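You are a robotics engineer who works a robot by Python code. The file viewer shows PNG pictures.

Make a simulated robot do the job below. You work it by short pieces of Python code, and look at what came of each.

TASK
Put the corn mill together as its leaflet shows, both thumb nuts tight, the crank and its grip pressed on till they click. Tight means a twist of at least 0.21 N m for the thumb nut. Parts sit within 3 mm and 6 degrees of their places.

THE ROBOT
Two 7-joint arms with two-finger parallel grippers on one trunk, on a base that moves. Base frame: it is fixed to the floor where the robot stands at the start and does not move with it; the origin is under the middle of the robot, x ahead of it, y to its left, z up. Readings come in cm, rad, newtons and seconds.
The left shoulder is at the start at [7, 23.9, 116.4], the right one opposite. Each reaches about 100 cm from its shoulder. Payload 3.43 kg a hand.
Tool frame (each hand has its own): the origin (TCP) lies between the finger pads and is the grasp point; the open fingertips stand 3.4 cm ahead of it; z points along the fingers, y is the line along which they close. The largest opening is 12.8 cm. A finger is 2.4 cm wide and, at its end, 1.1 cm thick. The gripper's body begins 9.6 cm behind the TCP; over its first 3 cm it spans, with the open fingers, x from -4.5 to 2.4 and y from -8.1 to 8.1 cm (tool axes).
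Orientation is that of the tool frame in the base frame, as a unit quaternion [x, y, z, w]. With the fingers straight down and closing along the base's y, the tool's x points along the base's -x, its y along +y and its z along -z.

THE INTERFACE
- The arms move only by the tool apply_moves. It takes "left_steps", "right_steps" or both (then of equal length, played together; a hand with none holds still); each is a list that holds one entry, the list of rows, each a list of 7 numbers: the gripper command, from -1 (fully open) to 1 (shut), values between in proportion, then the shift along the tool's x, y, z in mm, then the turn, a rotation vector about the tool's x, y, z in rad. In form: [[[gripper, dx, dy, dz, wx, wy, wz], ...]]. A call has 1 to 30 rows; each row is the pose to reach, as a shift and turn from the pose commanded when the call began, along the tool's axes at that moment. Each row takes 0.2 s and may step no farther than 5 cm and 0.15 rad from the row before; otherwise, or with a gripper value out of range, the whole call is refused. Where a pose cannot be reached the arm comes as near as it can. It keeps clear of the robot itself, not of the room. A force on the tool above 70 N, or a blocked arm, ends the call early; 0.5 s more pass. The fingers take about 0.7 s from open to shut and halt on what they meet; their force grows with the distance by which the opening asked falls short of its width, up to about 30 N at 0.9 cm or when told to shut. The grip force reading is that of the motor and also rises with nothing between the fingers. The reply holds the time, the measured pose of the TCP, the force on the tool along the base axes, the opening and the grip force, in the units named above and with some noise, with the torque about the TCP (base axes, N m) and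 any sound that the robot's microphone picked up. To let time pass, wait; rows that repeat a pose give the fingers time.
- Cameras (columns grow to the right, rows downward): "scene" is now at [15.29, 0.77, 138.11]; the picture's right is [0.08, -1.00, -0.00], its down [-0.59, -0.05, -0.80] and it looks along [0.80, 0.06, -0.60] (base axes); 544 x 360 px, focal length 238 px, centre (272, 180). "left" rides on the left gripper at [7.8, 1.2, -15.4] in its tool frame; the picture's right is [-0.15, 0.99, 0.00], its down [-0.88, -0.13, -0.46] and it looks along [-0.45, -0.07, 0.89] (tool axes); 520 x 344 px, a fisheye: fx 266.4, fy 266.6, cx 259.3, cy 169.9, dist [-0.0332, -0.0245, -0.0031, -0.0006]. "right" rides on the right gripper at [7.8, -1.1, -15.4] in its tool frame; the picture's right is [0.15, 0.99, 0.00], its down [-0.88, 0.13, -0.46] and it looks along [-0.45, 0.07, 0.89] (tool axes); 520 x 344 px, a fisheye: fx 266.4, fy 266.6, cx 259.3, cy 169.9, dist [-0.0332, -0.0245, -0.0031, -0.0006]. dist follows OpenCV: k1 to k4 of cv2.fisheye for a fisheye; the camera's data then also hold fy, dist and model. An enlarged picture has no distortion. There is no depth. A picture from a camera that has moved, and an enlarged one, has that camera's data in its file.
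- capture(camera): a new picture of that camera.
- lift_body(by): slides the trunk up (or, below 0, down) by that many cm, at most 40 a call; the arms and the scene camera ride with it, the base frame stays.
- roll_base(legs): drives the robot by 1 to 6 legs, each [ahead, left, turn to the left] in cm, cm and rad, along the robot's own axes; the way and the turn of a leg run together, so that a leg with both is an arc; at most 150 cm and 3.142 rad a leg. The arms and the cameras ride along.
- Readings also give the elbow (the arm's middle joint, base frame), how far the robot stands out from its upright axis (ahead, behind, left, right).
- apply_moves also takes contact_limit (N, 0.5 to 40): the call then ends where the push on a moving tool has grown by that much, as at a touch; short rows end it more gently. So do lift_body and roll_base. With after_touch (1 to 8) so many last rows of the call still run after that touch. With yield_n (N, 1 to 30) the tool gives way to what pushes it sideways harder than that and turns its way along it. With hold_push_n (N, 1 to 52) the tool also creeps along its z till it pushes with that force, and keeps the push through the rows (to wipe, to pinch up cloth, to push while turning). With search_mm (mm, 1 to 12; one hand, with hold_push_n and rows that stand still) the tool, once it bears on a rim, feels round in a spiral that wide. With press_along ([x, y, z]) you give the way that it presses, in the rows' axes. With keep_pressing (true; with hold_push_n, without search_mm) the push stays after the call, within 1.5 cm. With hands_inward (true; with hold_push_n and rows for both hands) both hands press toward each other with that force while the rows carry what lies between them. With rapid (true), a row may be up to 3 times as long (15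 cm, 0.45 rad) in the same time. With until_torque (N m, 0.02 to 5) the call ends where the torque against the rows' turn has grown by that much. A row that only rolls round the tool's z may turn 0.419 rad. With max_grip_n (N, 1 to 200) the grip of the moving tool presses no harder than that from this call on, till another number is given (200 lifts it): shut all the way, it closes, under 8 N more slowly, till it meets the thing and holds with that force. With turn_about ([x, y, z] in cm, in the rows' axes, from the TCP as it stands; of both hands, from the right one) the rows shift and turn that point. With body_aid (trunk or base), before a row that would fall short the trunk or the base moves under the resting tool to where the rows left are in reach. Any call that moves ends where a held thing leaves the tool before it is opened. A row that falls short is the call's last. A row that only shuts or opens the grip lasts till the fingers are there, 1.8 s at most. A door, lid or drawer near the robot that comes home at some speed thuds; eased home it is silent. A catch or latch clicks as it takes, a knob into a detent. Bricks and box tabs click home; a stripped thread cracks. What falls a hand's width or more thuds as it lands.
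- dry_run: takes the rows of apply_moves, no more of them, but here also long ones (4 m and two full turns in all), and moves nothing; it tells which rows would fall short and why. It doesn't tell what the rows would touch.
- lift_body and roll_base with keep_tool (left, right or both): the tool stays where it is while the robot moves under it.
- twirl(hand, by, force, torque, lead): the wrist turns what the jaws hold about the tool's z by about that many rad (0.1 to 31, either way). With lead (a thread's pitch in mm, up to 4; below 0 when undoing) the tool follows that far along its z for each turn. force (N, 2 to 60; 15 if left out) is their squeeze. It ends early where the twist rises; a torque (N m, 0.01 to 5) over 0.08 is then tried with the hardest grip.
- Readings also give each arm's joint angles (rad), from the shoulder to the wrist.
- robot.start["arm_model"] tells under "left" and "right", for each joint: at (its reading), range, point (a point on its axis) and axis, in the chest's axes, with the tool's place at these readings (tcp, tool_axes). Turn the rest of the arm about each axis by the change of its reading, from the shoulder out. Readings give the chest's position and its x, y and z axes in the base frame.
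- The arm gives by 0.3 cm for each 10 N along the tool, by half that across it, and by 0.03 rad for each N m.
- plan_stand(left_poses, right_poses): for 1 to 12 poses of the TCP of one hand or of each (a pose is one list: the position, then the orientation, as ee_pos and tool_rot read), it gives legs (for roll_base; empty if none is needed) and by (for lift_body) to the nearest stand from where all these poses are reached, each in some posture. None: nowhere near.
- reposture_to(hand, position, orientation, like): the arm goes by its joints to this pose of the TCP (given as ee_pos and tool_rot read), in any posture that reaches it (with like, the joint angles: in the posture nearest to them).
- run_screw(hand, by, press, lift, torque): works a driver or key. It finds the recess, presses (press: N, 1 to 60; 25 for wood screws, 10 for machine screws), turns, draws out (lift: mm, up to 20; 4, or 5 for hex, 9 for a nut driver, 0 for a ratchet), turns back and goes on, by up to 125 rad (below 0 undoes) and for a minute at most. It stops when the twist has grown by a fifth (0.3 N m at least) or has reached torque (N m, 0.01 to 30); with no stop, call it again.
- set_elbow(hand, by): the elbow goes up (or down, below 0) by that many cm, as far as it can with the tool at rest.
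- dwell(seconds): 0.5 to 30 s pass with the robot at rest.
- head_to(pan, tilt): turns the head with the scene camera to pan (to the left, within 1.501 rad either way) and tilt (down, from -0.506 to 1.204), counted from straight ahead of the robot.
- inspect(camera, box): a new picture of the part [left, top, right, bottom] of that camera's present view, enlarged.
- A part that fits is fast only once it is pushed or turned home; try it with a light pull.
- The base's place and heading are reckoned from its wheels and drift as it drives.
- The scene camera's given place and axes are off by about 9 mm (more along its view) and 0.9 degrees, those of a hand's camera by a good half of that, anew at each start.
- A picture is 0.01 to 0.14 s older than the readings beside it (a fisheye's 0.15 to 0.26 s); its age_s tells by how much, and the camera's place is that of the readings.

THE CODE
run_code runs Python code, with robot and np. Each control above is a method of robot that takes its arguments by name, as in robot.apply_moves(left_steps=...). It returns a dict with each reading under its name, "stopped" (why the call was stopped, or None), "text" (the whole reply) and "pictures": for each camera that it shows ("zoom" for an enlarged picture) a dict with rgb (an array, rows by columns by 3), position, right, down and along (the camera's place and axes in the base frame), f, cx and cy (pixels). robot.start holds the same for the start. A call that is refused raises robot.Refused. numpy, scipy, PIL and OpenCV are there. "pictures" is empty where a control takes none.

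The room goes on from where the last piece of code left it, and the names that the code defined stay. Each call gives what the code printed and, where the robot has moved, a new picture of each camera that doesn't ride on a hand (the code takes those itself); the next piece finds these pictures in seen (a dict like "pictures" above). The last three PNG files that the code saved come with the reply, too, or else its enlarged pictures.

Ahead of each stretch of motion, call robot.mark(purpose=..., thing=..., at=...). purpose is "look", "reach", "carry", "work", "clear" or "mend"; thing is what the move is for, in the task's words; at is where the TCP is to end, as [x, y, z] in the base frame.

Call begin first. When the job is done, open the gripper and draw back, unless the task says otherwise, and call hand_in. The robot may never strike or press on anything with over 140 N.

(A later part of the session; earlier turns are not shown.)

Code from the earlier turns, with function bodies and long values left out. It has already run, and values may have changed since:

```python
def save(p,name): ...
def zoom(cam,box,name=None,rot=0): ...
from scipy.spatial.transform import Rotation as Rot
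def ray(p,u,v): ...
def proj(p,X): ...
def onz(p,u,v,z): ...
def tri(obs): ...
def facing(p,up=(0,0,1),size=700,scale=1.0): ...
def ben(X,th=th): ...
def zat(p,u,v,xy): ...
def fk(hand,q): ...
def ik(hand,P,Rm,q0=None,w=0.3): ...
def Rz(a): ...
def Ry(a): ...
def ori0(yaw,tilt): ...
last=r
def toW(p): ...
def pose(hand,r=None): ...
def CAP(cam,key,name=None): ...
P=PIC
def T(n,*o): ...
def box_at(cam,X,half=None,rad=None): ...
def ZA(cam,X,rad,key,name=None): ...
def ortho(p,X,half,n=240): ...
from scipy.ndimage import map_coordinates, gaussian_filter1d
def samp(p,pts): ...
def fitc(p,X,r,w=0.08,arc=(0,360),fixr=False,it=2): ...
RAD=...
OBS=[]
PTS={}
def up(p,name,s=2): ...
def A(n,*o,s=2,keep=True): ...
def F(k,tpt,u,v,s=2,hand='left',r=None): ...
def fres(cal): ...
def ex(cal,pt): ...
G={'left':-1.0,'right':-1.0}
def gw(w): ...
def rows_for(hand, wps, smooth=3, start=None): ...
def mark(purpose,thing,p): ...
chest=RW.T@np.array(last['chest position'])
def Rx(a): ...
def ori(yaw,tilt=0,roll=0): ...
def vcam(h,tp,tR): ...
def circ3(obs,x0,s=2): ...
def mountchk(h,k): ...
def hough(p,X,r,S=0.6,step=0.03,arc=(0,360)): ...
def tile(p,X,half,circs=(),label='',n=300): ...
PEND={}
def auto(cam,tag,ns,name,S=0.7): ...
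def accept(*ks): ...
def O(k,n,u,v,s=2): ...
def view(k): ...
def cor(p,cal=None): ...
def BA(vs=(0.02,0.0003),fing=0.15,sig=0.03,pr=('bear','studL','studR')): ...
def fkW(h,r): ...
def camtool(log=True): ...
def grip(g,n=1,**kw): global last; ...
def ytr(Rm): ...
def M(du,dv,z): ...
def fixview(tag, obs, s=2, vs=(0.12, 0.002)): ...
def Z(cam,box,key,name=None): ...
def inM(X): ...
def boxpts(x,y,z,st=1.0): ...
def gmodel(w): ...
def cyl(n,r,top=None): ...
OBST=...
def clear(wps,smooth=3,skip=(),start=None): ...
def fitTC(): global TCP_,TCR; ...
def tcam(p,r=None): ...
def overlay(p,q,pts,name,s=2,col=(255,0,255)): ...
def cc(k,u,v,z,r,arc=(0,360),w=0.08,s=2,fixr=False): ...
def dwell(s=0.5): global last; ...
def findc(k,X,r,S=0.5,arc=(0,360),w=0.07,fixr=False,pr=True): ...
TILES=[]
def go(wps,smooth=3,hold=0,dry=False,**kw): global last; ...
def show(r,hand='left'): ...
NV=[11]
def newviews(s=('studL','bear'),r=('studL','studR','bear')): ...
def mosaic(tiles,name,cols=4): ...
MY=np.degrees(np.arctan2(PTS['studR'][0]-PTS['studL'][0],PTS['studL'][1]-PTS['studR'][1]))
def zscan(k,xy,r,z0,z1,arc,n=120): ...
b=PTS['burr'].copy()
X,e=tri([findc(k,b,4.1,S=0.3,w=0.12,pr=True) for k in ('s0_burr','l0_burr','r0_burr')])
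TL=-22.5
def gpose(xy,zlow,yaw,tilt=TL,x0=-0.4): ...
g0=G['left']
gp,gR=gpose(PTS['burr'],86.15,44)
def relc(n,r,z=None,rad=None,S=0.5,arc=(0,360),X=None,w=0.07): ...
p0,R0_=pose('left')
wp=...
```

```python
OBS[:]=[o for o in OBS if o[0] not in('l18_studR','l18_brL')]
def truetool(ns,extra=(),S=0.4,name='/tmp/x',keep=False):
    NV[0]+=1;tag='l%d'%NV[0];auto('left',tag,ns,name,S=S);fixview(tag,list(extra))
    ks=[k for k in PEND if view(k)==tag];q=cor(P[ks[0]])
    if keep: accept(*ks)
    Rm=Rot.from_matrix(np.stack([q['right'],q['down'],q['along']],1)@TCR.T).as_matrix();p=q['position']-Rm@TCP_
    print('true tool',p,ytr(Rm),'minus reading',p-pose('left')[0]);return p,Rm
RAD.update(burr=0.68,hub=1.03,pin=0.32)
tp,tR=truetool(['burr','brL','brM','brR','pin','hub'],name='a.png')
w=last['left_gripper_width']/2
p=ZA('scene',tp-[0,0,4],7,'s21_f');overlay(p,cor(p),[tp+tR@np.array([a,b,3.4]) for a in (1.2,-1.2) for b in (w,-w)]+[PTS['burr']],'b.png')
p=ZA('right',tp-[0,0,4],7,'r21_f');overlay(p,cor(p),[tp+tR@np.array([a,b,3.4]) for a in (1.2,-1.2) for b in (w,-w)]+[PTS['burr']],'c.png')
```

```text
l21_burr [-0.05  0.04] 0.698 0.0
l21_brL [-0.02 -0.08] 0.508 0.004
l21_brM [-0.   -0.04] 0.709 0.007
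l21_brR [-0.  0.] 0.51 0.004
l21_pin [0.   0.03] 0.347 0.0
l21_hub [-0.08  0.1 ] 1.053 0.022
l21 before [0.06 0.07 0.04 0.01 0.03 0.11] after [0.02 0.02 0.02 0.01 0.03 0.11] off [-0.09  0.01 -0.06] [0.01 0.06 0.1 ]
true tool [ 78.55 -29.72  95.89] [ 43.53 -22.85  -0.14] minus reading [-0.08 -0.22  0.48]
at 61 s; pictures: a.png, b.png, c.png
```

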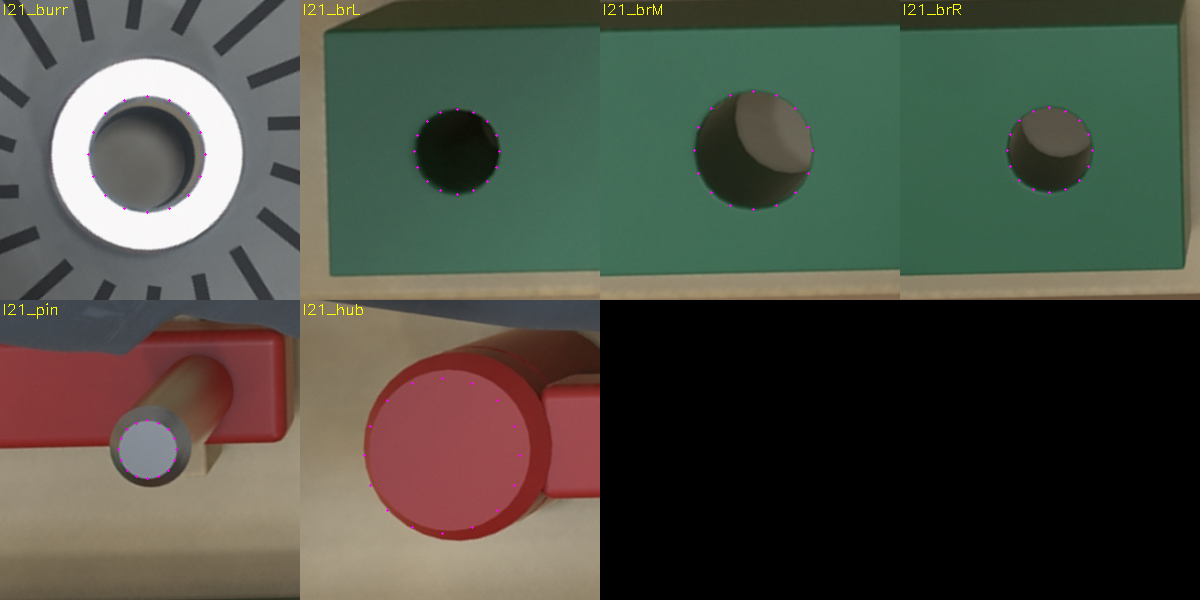

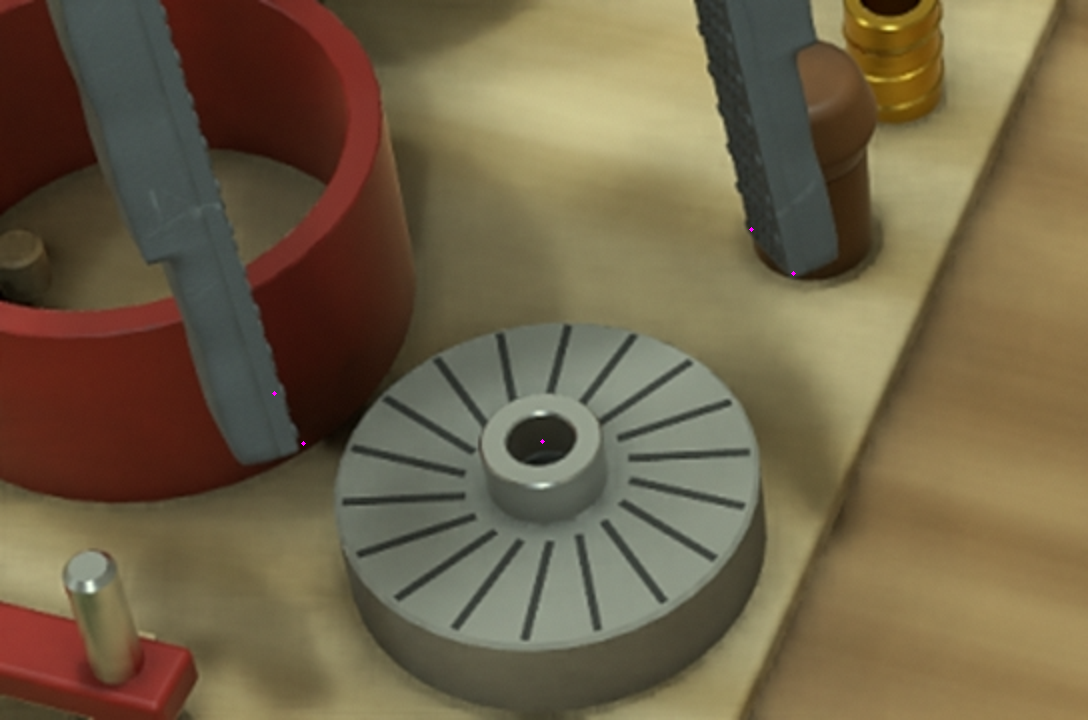

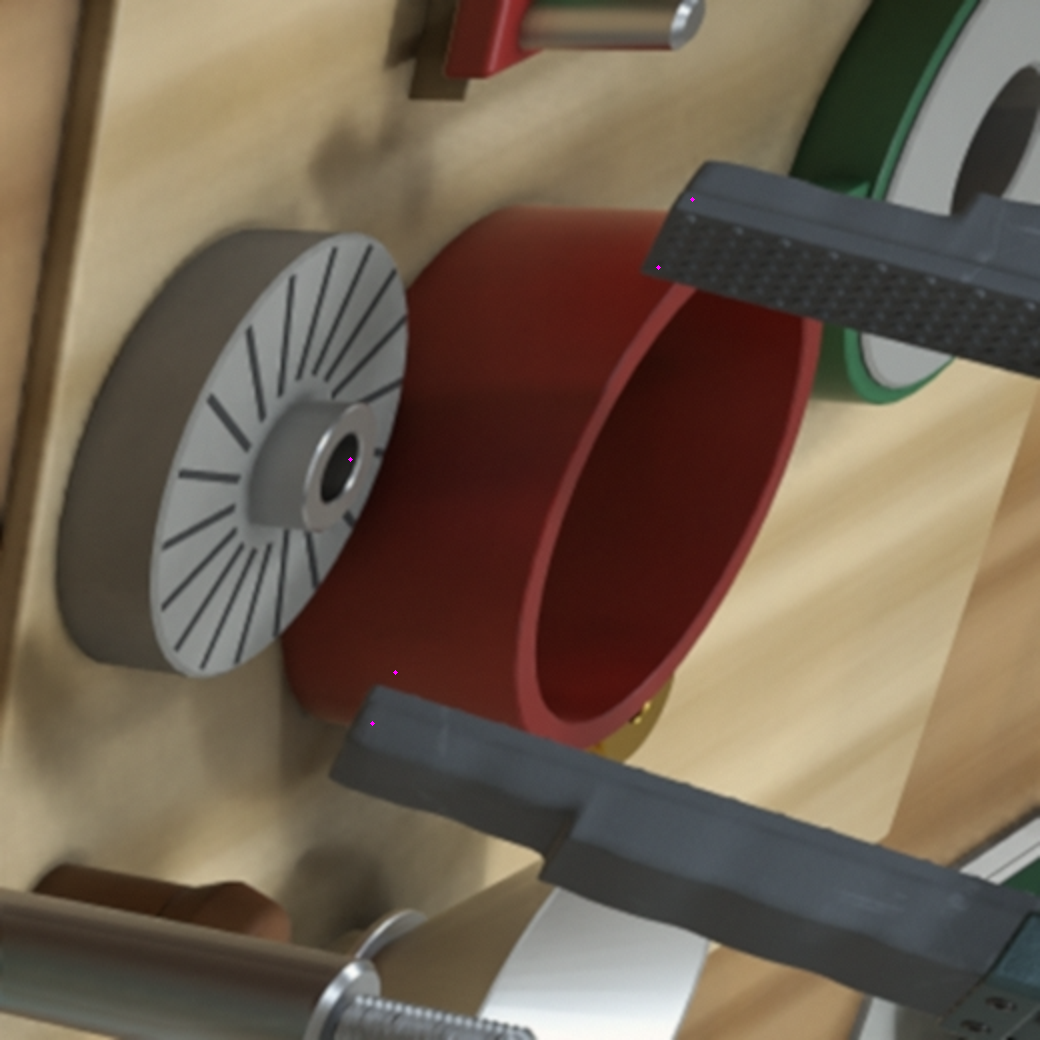

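```python
TCP_=TCP_+np.array([0.03,0,-0.08])
p0,R0_=pose('left');d=gp-tp+[0,0,0.08]
go([dict(p=p0+d,R=gR@tR.T@R0_,v=2.2)],smooth=2)
grip(1,n=2)
tp,tR=truetool(['brL','brM','brR','pin']);TILES.clear();Xb=relc('burr',0.69)
HB=tR.T@(PTS['burr']-tp);print('burr in tool',HB,pose('left')[1].T@(Xb-pose('left')[0]));mosaic(TILES,'a.png');gR_=tR
```

```text
t=62.0 p=[ 78.63 -29.68  89.42] ytr=[ 44.28 -22.49  -0.31] F=[ 0.84  0.38 -0.4 ] T=[ 0.01  0.02 -0.02] w=9.6 gf=0.1 q=[ 1.31  0.84 -1.62  1.54 -1.34  1.36 -1.73] cz=128.39 stop=None
t=62.8 p=[ 78.63 -29.66  89.4 ] ytr=[ 44.38 -22.53  -0.12] F=[ 0.07 -0.33  0.23] T=[-0.02 -0.07 -0.01] w=8.34 gf=29.9 q=[ 1.31  0.84 -1.62  1.54 -1.34  1.37 -1.73] cz=128.39 stop=None
l22_brL [-0.21  0.16] 0.511 0.004
l22_brM [-0.2  0.1] 0.717 0.004
l22_brR [-0.2   0.03] 0.516 0.003
l22_pin [-0.15  0.09] 0.353 0.001
l22 before [0.19 0.18 0.18 0.15] after [0.   0.01 0.02 0.02] off [-0.07  0.03  0.13] [-0.07 -0.03  0.08]
true tool [ 78.59 -29.65  89.6 ] [ 44.16 -22.41  -0.12] minus reading [-0.04  0.01  0.2 ]
  l23_burr [ 77.93 -30.35  89.17] d [ 0.1  -0.09] r 0.695 0.0
burr in tool [0.72 0.09 0.77] [ 0.81 -0.    0.59]
at 63 s; pictures: scene, a.png
```

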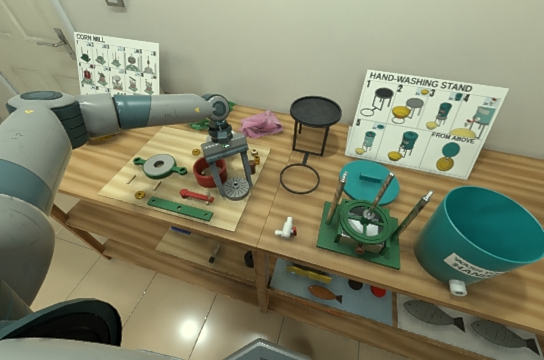

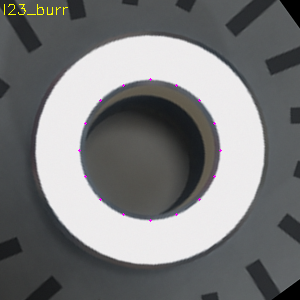

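```python
del OBST['burr'];HB=np.array([0.74,0,0.76]);BIAS=np.array([-0.03,0.18,0.1])
p0,R0_=pose('left');Re=Rz(np.radians(5-44.3))@R0_;end=M(0,0,115.3)-Re@HB-BIAS
wp=[dict(p=p0+[0,0,7],v=2.5),dict(p=p0+[-1,-14,25],R=Rz(np.radians(-15))@R0_),dict(p=end+[0,5,2.5],R=Re,v=4),dict(p=end,v=1.8)]
assert clear(wp)>0.8
mark('carry','lower burr',end-[0,0,16.8]);go(wp,hold=2)
s,r_,l=newviews(s=('studL',),r=('studL','studR'))
up(ZA('scene',M(0,0,112),6,s+'d'),'a.png');up(ZA('right',M(0,0,112),6,r_+'d'),'b.png');up(ZA('left',M(0,0,115.3),2,l+'d'),'c.png')
```

```text
clearance {'ring': 2.1, 'grip': 4.7, 'shaftM': 0.8}
t=67.3 p=[ 75.46 -69.83 115.61] ytr=[  5.32 -22.4    0.21] F=[ 0.54 -0.01 -2.92] T=[-0.03 -0.07  0.  ] w=8.35 gf=30.1 q=[ 1.69 -0.02 -1.49  1.23 -1.1   1.76 -1.73] cz=128.25 stop=None
s24 before [0.03] after [0.] off [-0.    0.02  0.  ] [-0.01 -0.    0.  ]
r24 before [0.14 0.16] after [0.01 0.01] off [ 0.06 -0.13 -0.  ] [0.03 0.03 0.04]
at 67 s; pictures: scene, a.png, b.png, c.png
```

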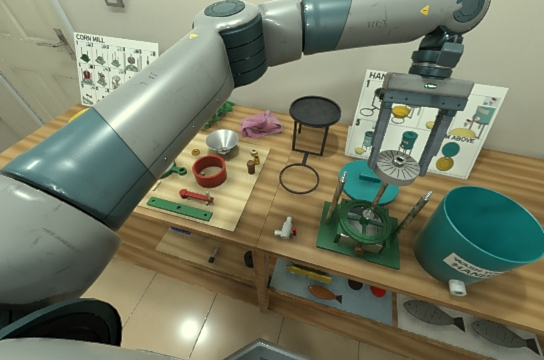

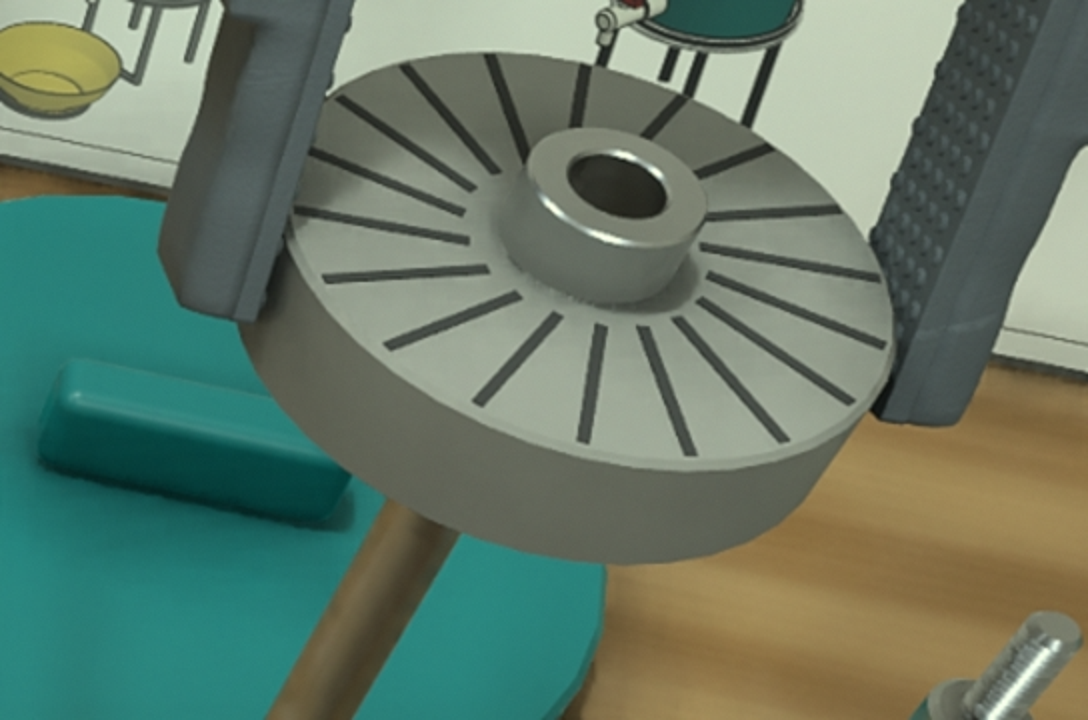

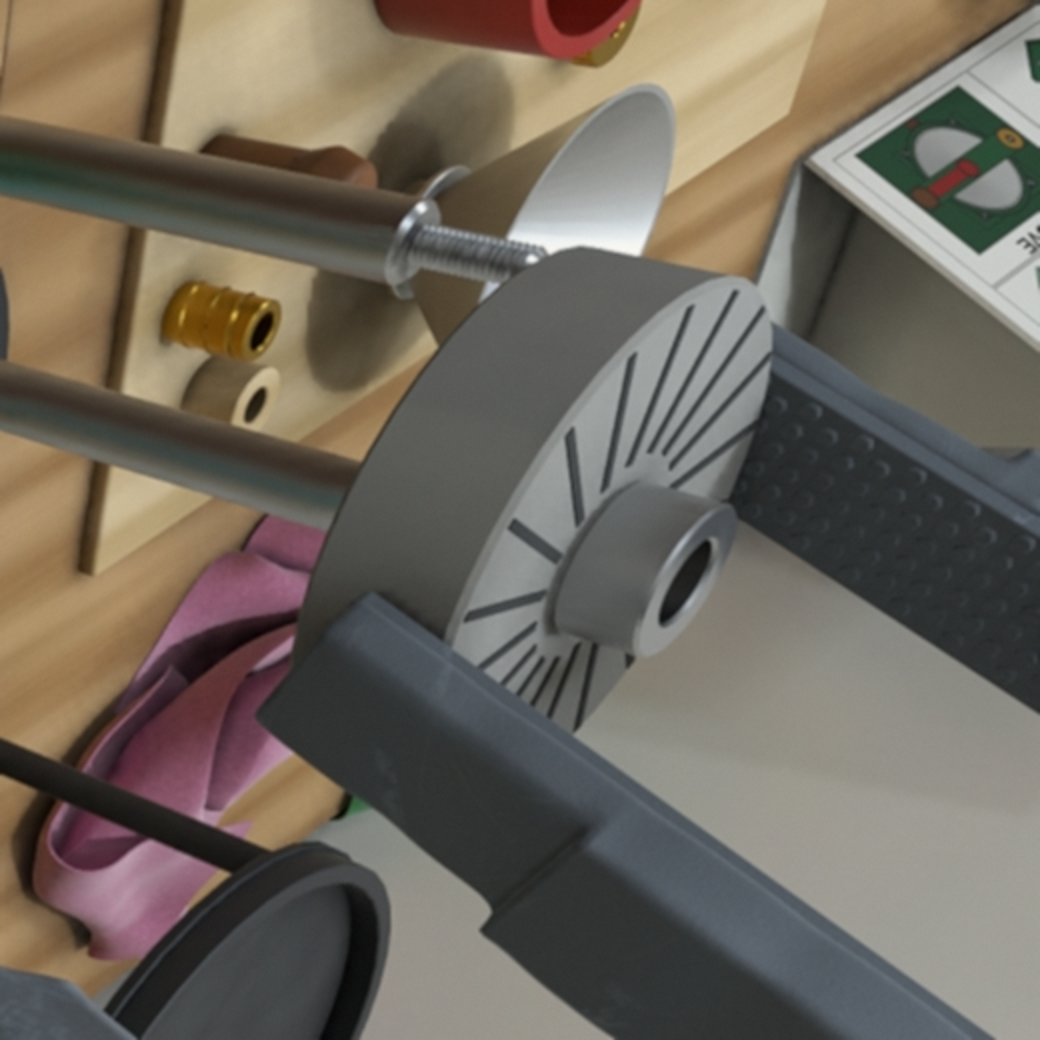

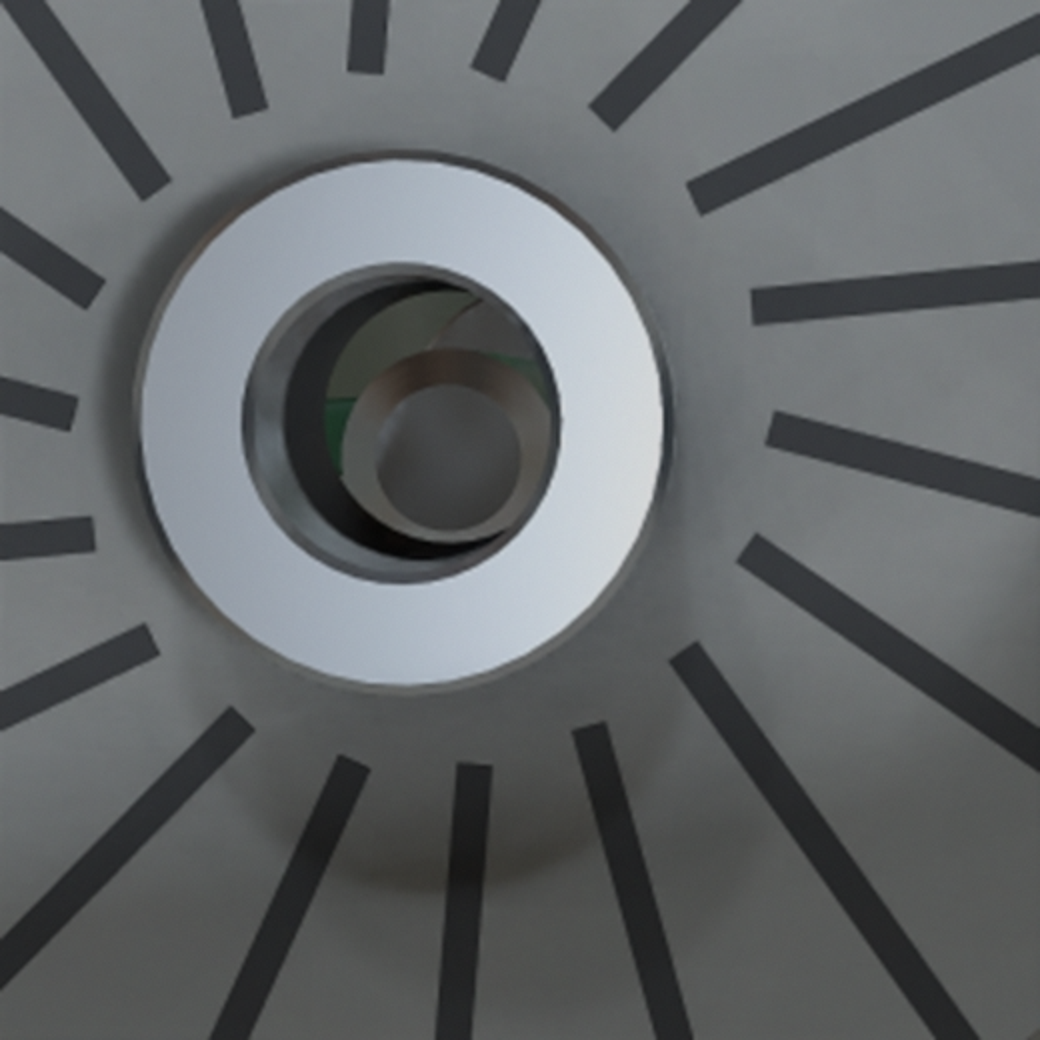

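```python
q=tcam(P[l+'d']);p0,R0_=pose('left');zh=(p0+R0_@HB)[2]
Xh=onz(q,200.25,210.75,zh);Xs=onz(q,223.75,228.25,111.1);print(inM(Xh),inM(Xs),R0_.T@(Xh-p0))
print(inM(A('hub',(s+'d',617,182),(r_+'d',688,581),keep=False)))
d=Xs-Xh;d[2]=0
go([dict(p=p0+d+[0,0,-0.4],v=0.3),dict(p=p0+d+[0,0,-1.3],v=0.3),dict(p=p0+d+[0,0,-5],v=0.5)],smooth=1,contact_limit=5)
```

```text
[ -0.2   -0.2  115.19] [  0.04  -0.26 111.1 ] [ 0.75 -0.01  0.76]
hub [ 74.46 -69.7  115.2 ] [0.02, 0.02]
[ -0.22   0.03 115.2 ]
t=70.7 p=[ 75.67 -69.96 110.58] ytr=[  5.32 -22.4    0.21] F=[-0.22 -0.23 -3.2 ] T=[-0.03 -0.05  0.01] w=8.35 gf=30.0 q=[ 1.63 -0.01 -1.54  1.25 -1.14  1.69 -1.75] cz=128.21 stop=None
at 71 s; pictures: scene
```

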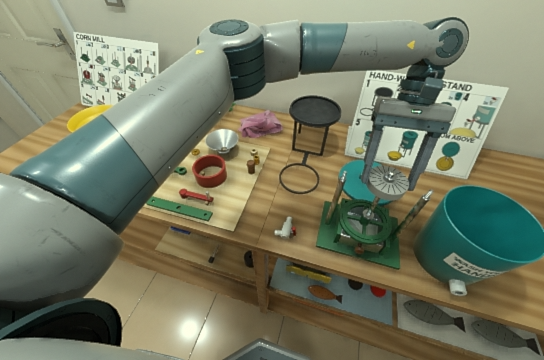

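```python
p0,R0_=pose('left')
go([dict(p=p0+[0,0,-11.2],v=0.5),dict(p=p0+[0,0,-12.1],v=0.2)],smooth=1,contact_limit=6)
s,r_,l=newviews(s=('studL',),r=('studL','studR'))
up(ZA('scene',M(0,0,97),7,s+'d'),'a.png');up(ZA('right',M(0,0,103),12,r_+'e'),'b.png');ZA('right',M(0,0,97),6,r_+'d')
X,e=tri([findc(k+'d',M(0,0,97.3),4.15,S=0.3) for k in (s,r_)]);print(inM(X),e)
```

```text
t=76.8 p=[ 75.66 -69.88  98.97] ytr=[  5.34 -22.67   0.17] F=[ 0.29  2.29 -0.9 ] T=[ 0.09 -0.01  0.  ] w=8.35 gf=29.7 q=[ 1.48 -0.02 -1.62  1.23 -1.26  1.58 -1.81] cz=128.19 stop=stopped in row 28 (left hand): the force on the tool changed by as much as was asked; the commanded pose now lies on the row's line, as far along as the tool got
    stopped in row 28 (left hand) : the force on the tool changed by as much as was asked; the commanded pose now lies on the row's line, as far along as the tool got
s25 before [0.03] after [0.] off [-0.    0.02  0.  ] [-0.01 -0.    0.  ]
r25 before [0.09 0.08] after [0. 0.] off [-0.02 -0.05 -0.02] [ 0.04  0.01 -0.01]
  s25_d [ 0.05 -0.12 97.3 ] 4.168 0.014
  r25_d [ 0.05  0.01 97.3 ] 4.187 0.021
[-0.02 -0.1  97.39] [0.0, 0.0]
at 77 s; pictures: scene, a.png, b.png
```

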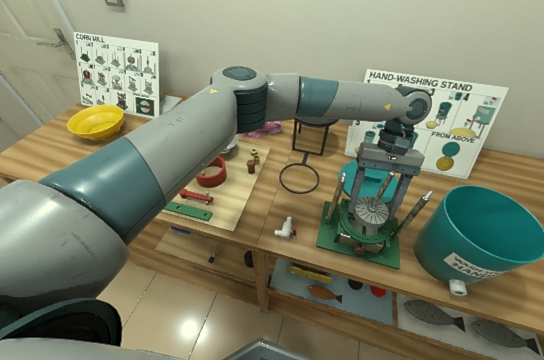

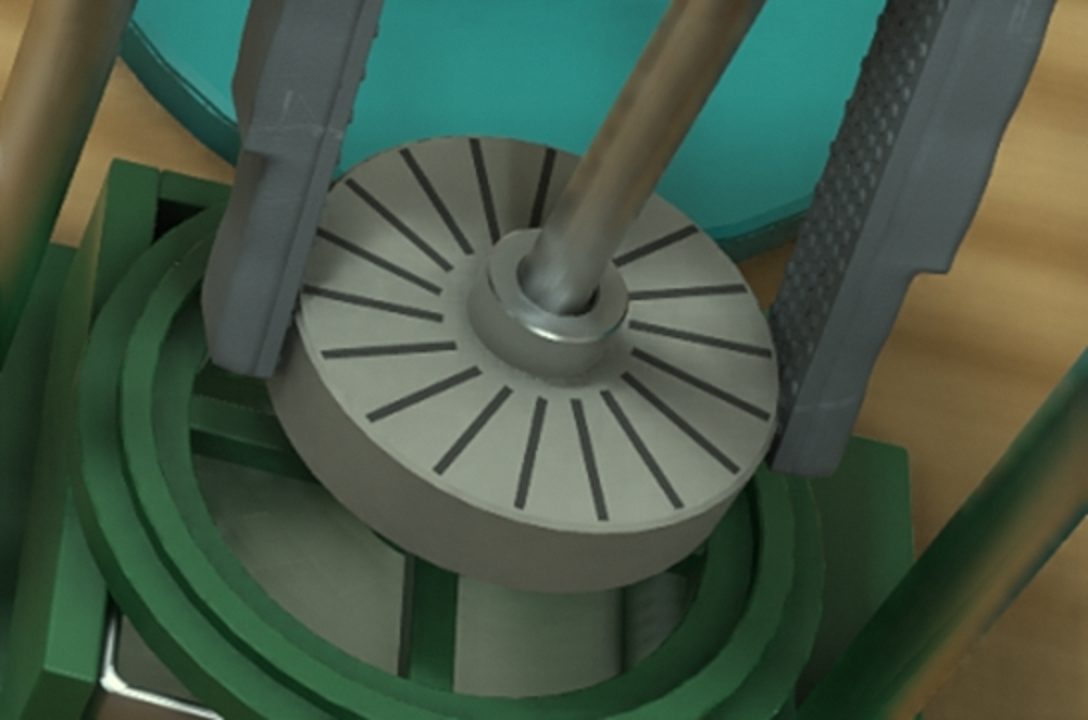

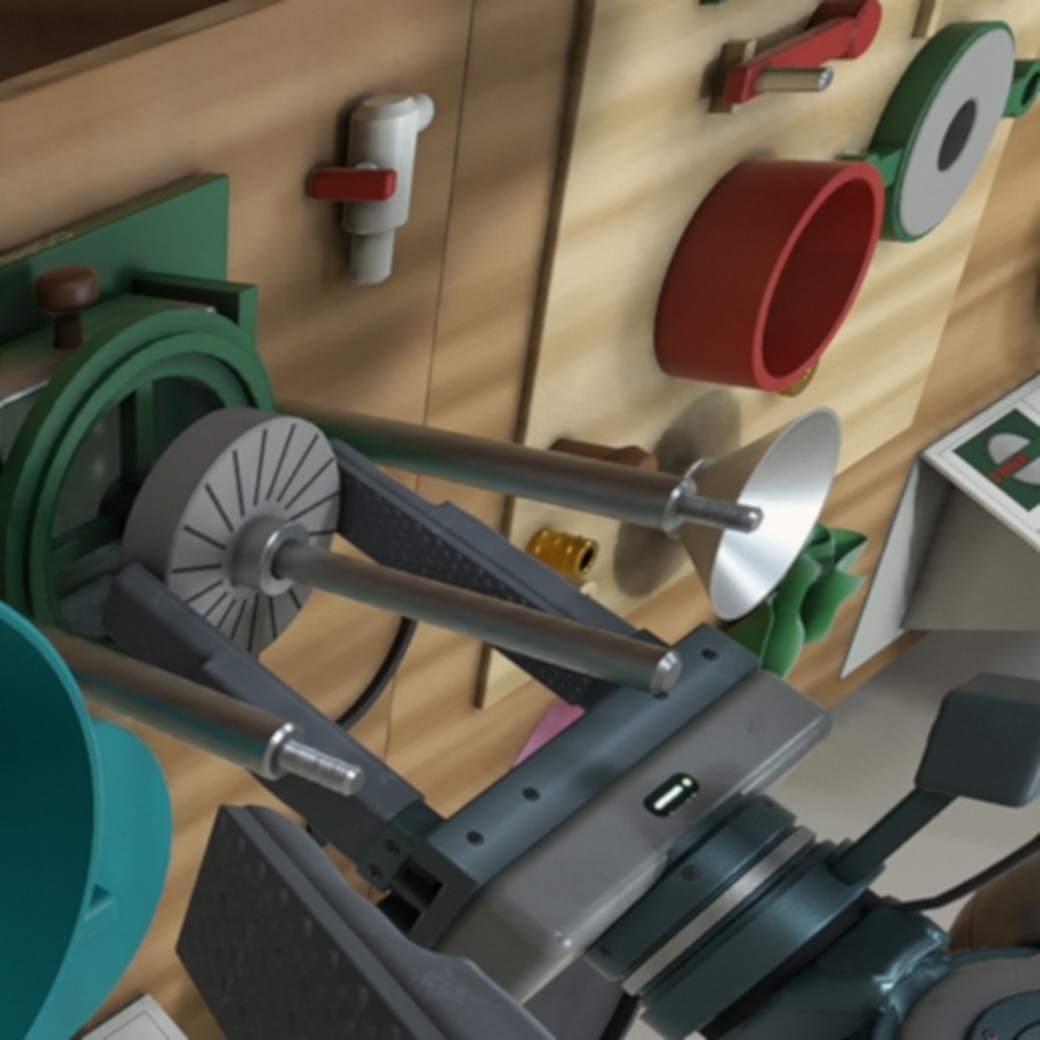

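```python
OBST.update(burrM=(PTS['bear'][0],PTS['bear'][1],4.15,97.4),holder=(96.15,-29.83,1.4,87.8))
g0=G['left'];G['left']=gw(3.8)
for y in (-10,5,20):
    p,Rm=gpose(PTS['screw'],86.2,y);print(y,end=' ');clear([dict(p=p)],start=(p+[0,0,6],Rm),skip=('screw',))
G['left']=g0
gp,gR=gpose(PTS['screw'],86.2,15)
p0,R0_=pose('left')
wp=[dict(p=p0+[5,0.5,7],v=3),dict(p=p0+[10,8,9],g=gw(7)),dict(p=gp+[0,-4,13],R=gR,g=gw(3.8)),dict(p=gp+[0,0,6],v=3.5)]
G['left']=gw(10);clear(wp);go(wp,dry=True);go([dict(p=gp,R=gR)],dry=True);G['left']=g0
print(ik('left',gp-chest,gR,last['left_joint angles']))
```

```text
-10 clearance {'hopper': 4.3, 'grip': 2.1, 'stand': 0.7, 'holder': 0.7}
5 clearance {'hopper': 3.9, 'grip': 2.2, 'stand': 0.4, 'holder': 1.3}
20 clearance {'hopper': 3.2, 'grip': 1.6, 'stand': 1.8, 'holder': 1.8}
clearance {'postL': 1.1, 'postR': 1.0, 'mill': 1.9, 'hopper': 5.0, 'grip': 2.1, 'screw': 3.6, 'stand': 1.5, 'shaftM': 1.7, 'burrM': 0.6}
rows 17 every row is in reach
rows 13 every row is in reach
(array([ 1.37,  0.29, -1.69,  0.54, -1.33,  1.66, -2.64]), np.float64(0.017184282296317858))
at 77 s; pictures: scene
```

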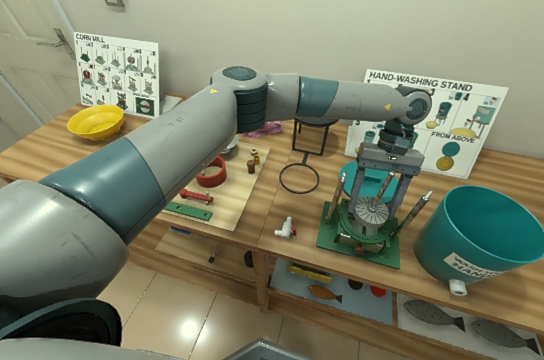

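```python
up(Z('scene',[280,85,345,160],'s25_st'),'a.png')
print(circ3([('s0',[(290,106),(316,96),(342,112),(318,126)]),('r10_e',[(262,437),(293,470),(250,520),(205,510)])],[108,-50,103,8],s=1))
```

```text
(array([110.32, -48.53, 100.26,   8.66]), np.float64(3.417396588363764))
at 77 s; pictures: a.png
```

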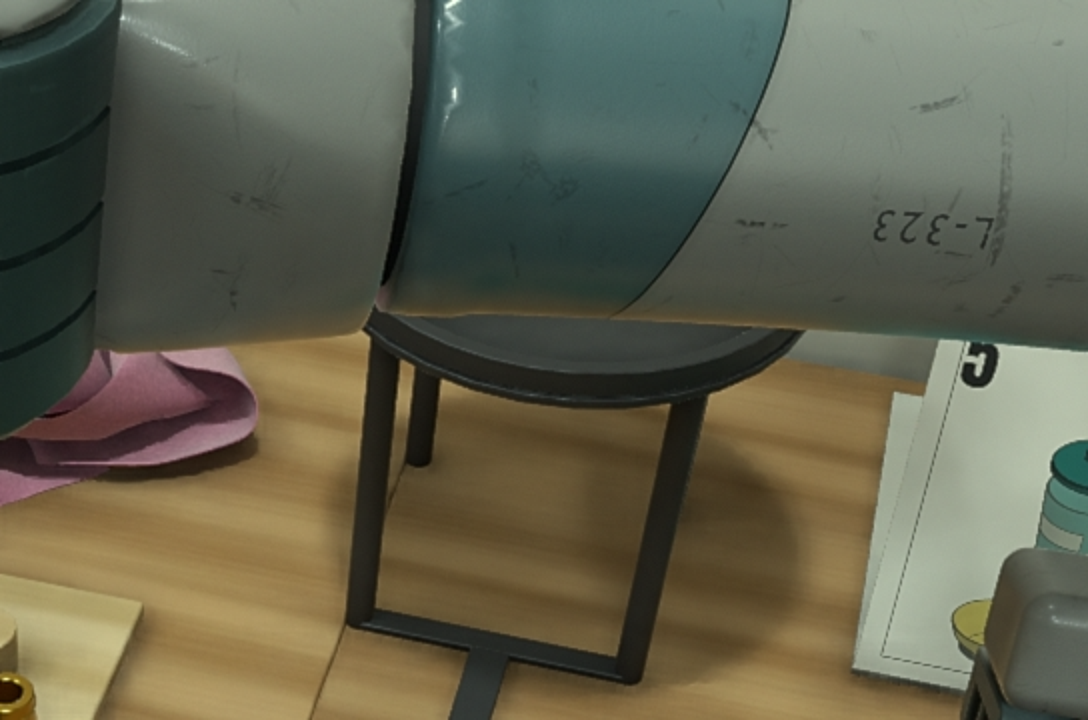

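```python
q=cor(P['s25_st']);f1=onz(q,358/2,622/2,85.1);f2=onz(q,630/2,680/2,85.1);f3=onz(q,418/2,463/2,85.1);cs=(f2+f3)/2;print(f1,f2,f3,cs)
rs=np.linalg.norm(f2-f3)/2+1.3;zt=zat(q,590/2,370/2,cs-[rs,0,0])[0];print(rs,zt)
OBST['stand']=(cs[0],cs[1],rs+0.3,zt+0.5)
gp,gR=gpose(PTS['screw'],86.2,25)
p0,R0_=pose('left')
wp=[dict(p=p0+[6,0,8],v=3),dict(p=p0+[10,8,11],g=gw(7)),dict(p=gp+[-1,-4,13],R=gR,g=gw(3.8)),dict(p=gp+[0,0,6],v=3.5)]
G['left']=gw(10);assert clear(wp,skip=('burrM',))>0.8
mark('clear','lower burr',p0+[6,0,8]);grip(gw(10))
mark('reach','feed screw',gp);go(wp,hold=1)
RAD['screw']=0.7
tp,tR=truetool(['screw','ring','pin'],name='a.png');CAP('left','lx','b.png')
up(ZA('scene',M(0,0,102),12,'s26_d'),'c.png')
```

```text
[103.81 -43.05  85.1 ] [103.81 -54.14  85.1 ] [114.58 -43.01  85.1 ] [109.2  -48.57  85.1 ]
9.0438269039569 101.45
clearance {'postL': 1.1, 'postR': 1.0, 'mill': 1.9, 'grip': 1.8, 'screw': 3.6, 'stand': 4.8, 'shaftM': 1.7}
t=77.4 p=[ 75.72 -69.92  99.  ] ytr=[  5.36 -22.64   0.28] F=[-0.18  0.71 -0.8 ] T=[-0.04  0.02  0.03] w=9.96 gf=0.1 q=[ 1.48 -0.02 -1.62  1.23 -1.26  1.58 -1.81] cz=128.21 stop=None
t=81.3 p=[ 93.29 -31.98  95.76] ytr=[ 24.75 -22.48  -0.26] F=[-0.23  0.22 -0.4 ] T=[-0.01  0.   -0.01] w=3.77 gf=0.0 q=[ 1.44  0.41 -1.61  0.74 -1.31  1.7  -2.37] cz=128.2 stop=None
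l26_screw [0.02 0.34] 0.698 0.0
l26_ring [0.12 0.09] 5.362 0.012
l26 before [0.34 0.15] after [0.02 0.02] off [-0.29 -0.05 -0.29] [ 0.07 -0.06  0.17]
true tool [ 93.25 -32.24  96.29] [ 24.44 -22.61  -0.36] minus reading [-0.05 -0.26  0.53]
at 81 s; pictures: scene, a.png, b.png, c.png
```

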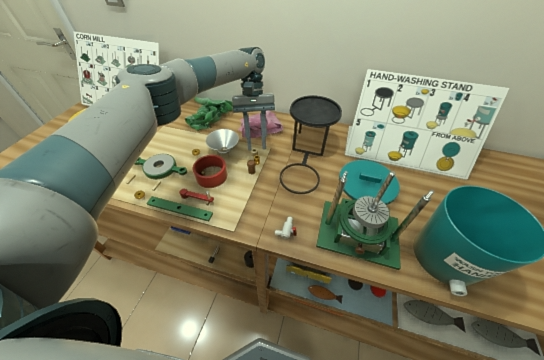

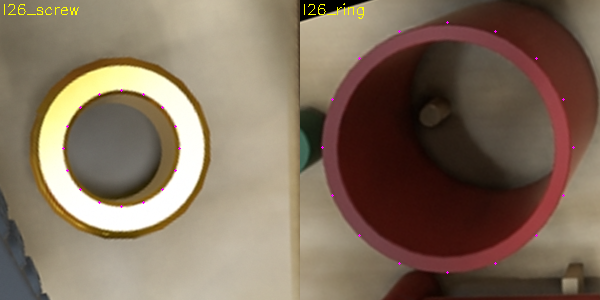

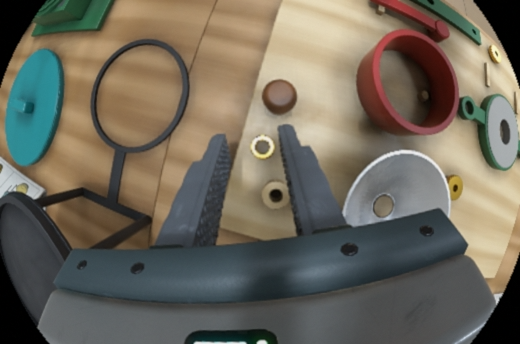

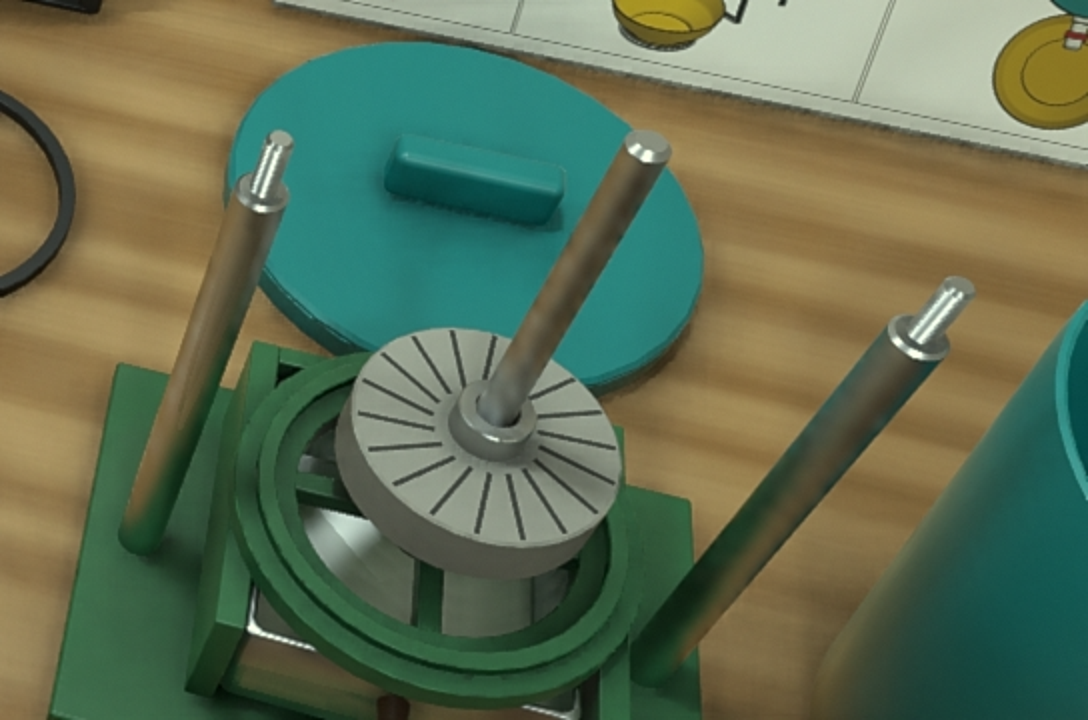

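```python
s,r_,l=newviews(s=('studL',),r=('studL','studR'))
ZA('scene',M(0,0,111),3,s+'t');ZA('right',M(0,0,111),3,r_+'t')
X,e=tri([findc(k+'t',M(0,0,111.15),0.4,S=0.25) for k in (s,r_)]);print('tip',inM(X),e);PTS['tip']=X;RAD['tip']=0.4
p=ZA('left',[87.2,-32.2,90.5],2.5,'l26_grip');findc('l26_grip',[87.2,-32.2,90.5],1.55)
mosaic(TILES,'a.png')
p0,R0_=pose('left');tp[2]=96.0;d=gp-tp
go([dict(p=p0+d,R=gR@tR.T@R0_,v=2.2)],smooth=2)
grip(1,n=2)
TILES.clear();Xb=relc('screw',0.7,z=88.55);p0,R0_=pose('left');HB=R0_.T@(Xb-p0);print(HB);mosaic(TILES,'b.png')
up(ZA('right',PTS['screw'],5,'r27_g'),'c.png')
```

```text
s27 before [0.02] after [0.] off [-0.    0.01  0.  ] [-0.01 -0.    0.  ]
r27 before [0.2  0.18] after [0. 0.] off [ 0.04 -0.11 -0.03] [ 0.07  0.02 -0.05]
  s27_t [ -0.01  -0.02 111.15] 0.401 0.007
  r27_t [ -0.04  -0.08 111.15] 0.403 0.012
tip [ -0.    -0.03 111.13] [0.0, 0.0]
  l26_grip [13.28 37.5  90.5 ] 1.517 0.005
t=82.7 p=[ 93.02 -31.62  89.76] ytr=[ 25.25 -22.24   0.37] F=[-0.31  0.04 -0.2 ] T=[-0.   -0.03  0.02] w=3.77 gf=0.0 q=[ 1.36  0.37 -1.62  0.66 -1.34  1.63 -2.43] cz=128.2 stop=None
t=83.4 p=[ 92.97 -31.62  89.59] ytr=[ 25.18 -22.13   0.05] F=[-0.45 -0.11  0.67] T=[ 0.02  0.01 -0.03] w=1.95 gf=30.3 q=[ 1.36  0.37 -1.62  0.66 -1.34  1.63 -2.43] cz=128.21 stop=None
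  l28_screw [ 92.   -32.1   88.55] d [-0.14  0.22] r 0.707 0.0
[ 0.61 -0.02  1.37]
at 83 s; pictures: scene, a.png, b.png, c.png
```

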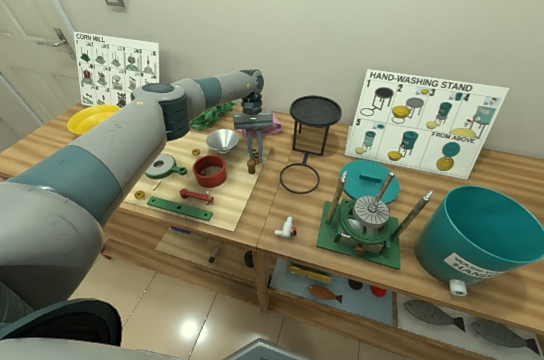

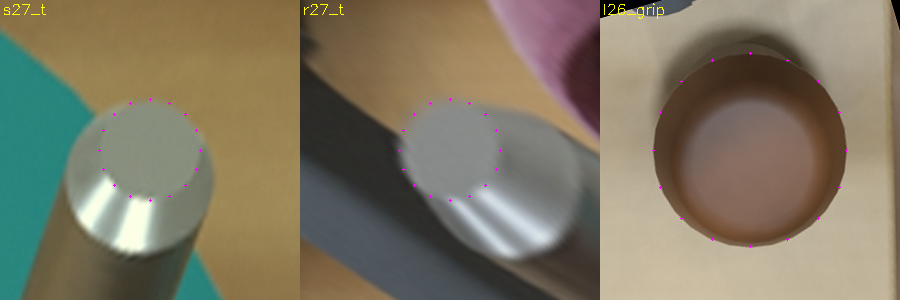

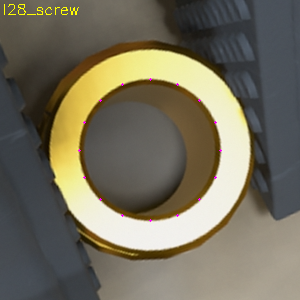

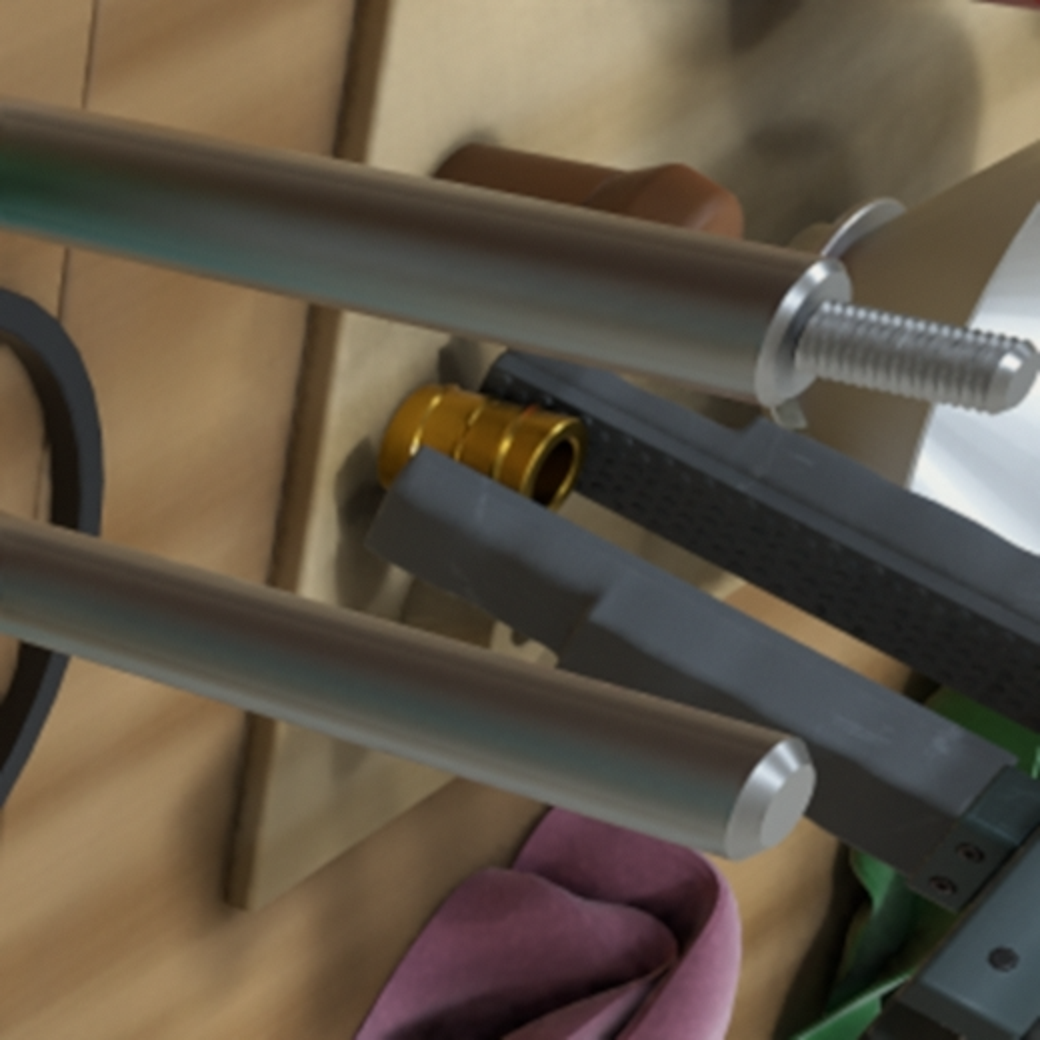

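```python
del OBST['screw'];PTS['grip']=M(13.28,37.5,90.5);BIAS=np.array([-0.08,0.2,0.05])
p0,R0_=pose('left');Re=Rz(np.radians(-15))@R0_;end=M(0,0,114.9)-Re@HB-BIAS
wp=[dict(p=p0+[0,0,8],v=3),dict(p=p0+[-6,-14,25]),dict(p=end+[2,5,2.5],R=Re,v=4),dict(p=end,v=1.8)]
assert clear(wp)>0.6
mark('carry','feed screw',end-[0,0,13.5]);go(wp,hold=2)
def thru(H,rh,tipz=111.1,rt=0.4,tipxy=None,rad=2):
    NV[0]+=1;k='l%d_t'%NV[0];p0,R0_=pose('left');Xh=p0+R0_@H
    p=ZA('left',Xh,rad,k);q=tcam(p);Xh,r1,e1=fitc(q,hough(q,Xh,rh,0.15),rh,w=0.05)
    X0=(PTS['tip'] if tipxy is None else tipxy)-BIAS;X0[2]=tipz;Xs,r2,e2=fitc(q,hough(q,X0,rt,0.3),rt,w=0.04)
    an=np.linspace(0,2*np.pi,12,endpoint=False);C=np.stack([np.cos(an),np.sin(an),0*an],1)
    overlay(p,q,np.vstack([Xh+r1*C,Xs+r2*C]),'c.png');d=Xs-Xh;print('hole in tool',R0_.T@(Xh-p0),round(r1,3),'tip r',round(r2,3),'d',d);d[2]=0;return d
d=thru(HB,0.7)
up(ZA('scene',M(0,0,112),4,'s29_d'),'a.png');up(ZA('right',M(0,0,112),4,'r29_d'),'b.png')
```

```text
clearance {'hopper': 4.5, 'grip': 1.6, 'stand': 4.7, 'shaftM': 1.1, 'holder': 1.6}
t=87.9 p=[ 75.91 -69.79 115.66] ytr=[ 10.38 -22.03   0.  ] F=[ 0.33 -0.26 -0.34] T=[ 0.    0.   -0.01] w=1.95 gf=30.2 q=[ 1.7  -0.   -1.51  1.24 -1.08  1.71 -1.66] cz=128.28 stop=None
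hole in tool [ 0.62 -0.04  1.38] 0.696 tip r 0.405 d [-0.16  0.14 -3.52]
at 88 s; pictures: scene, c.png, a.png, b.png
```

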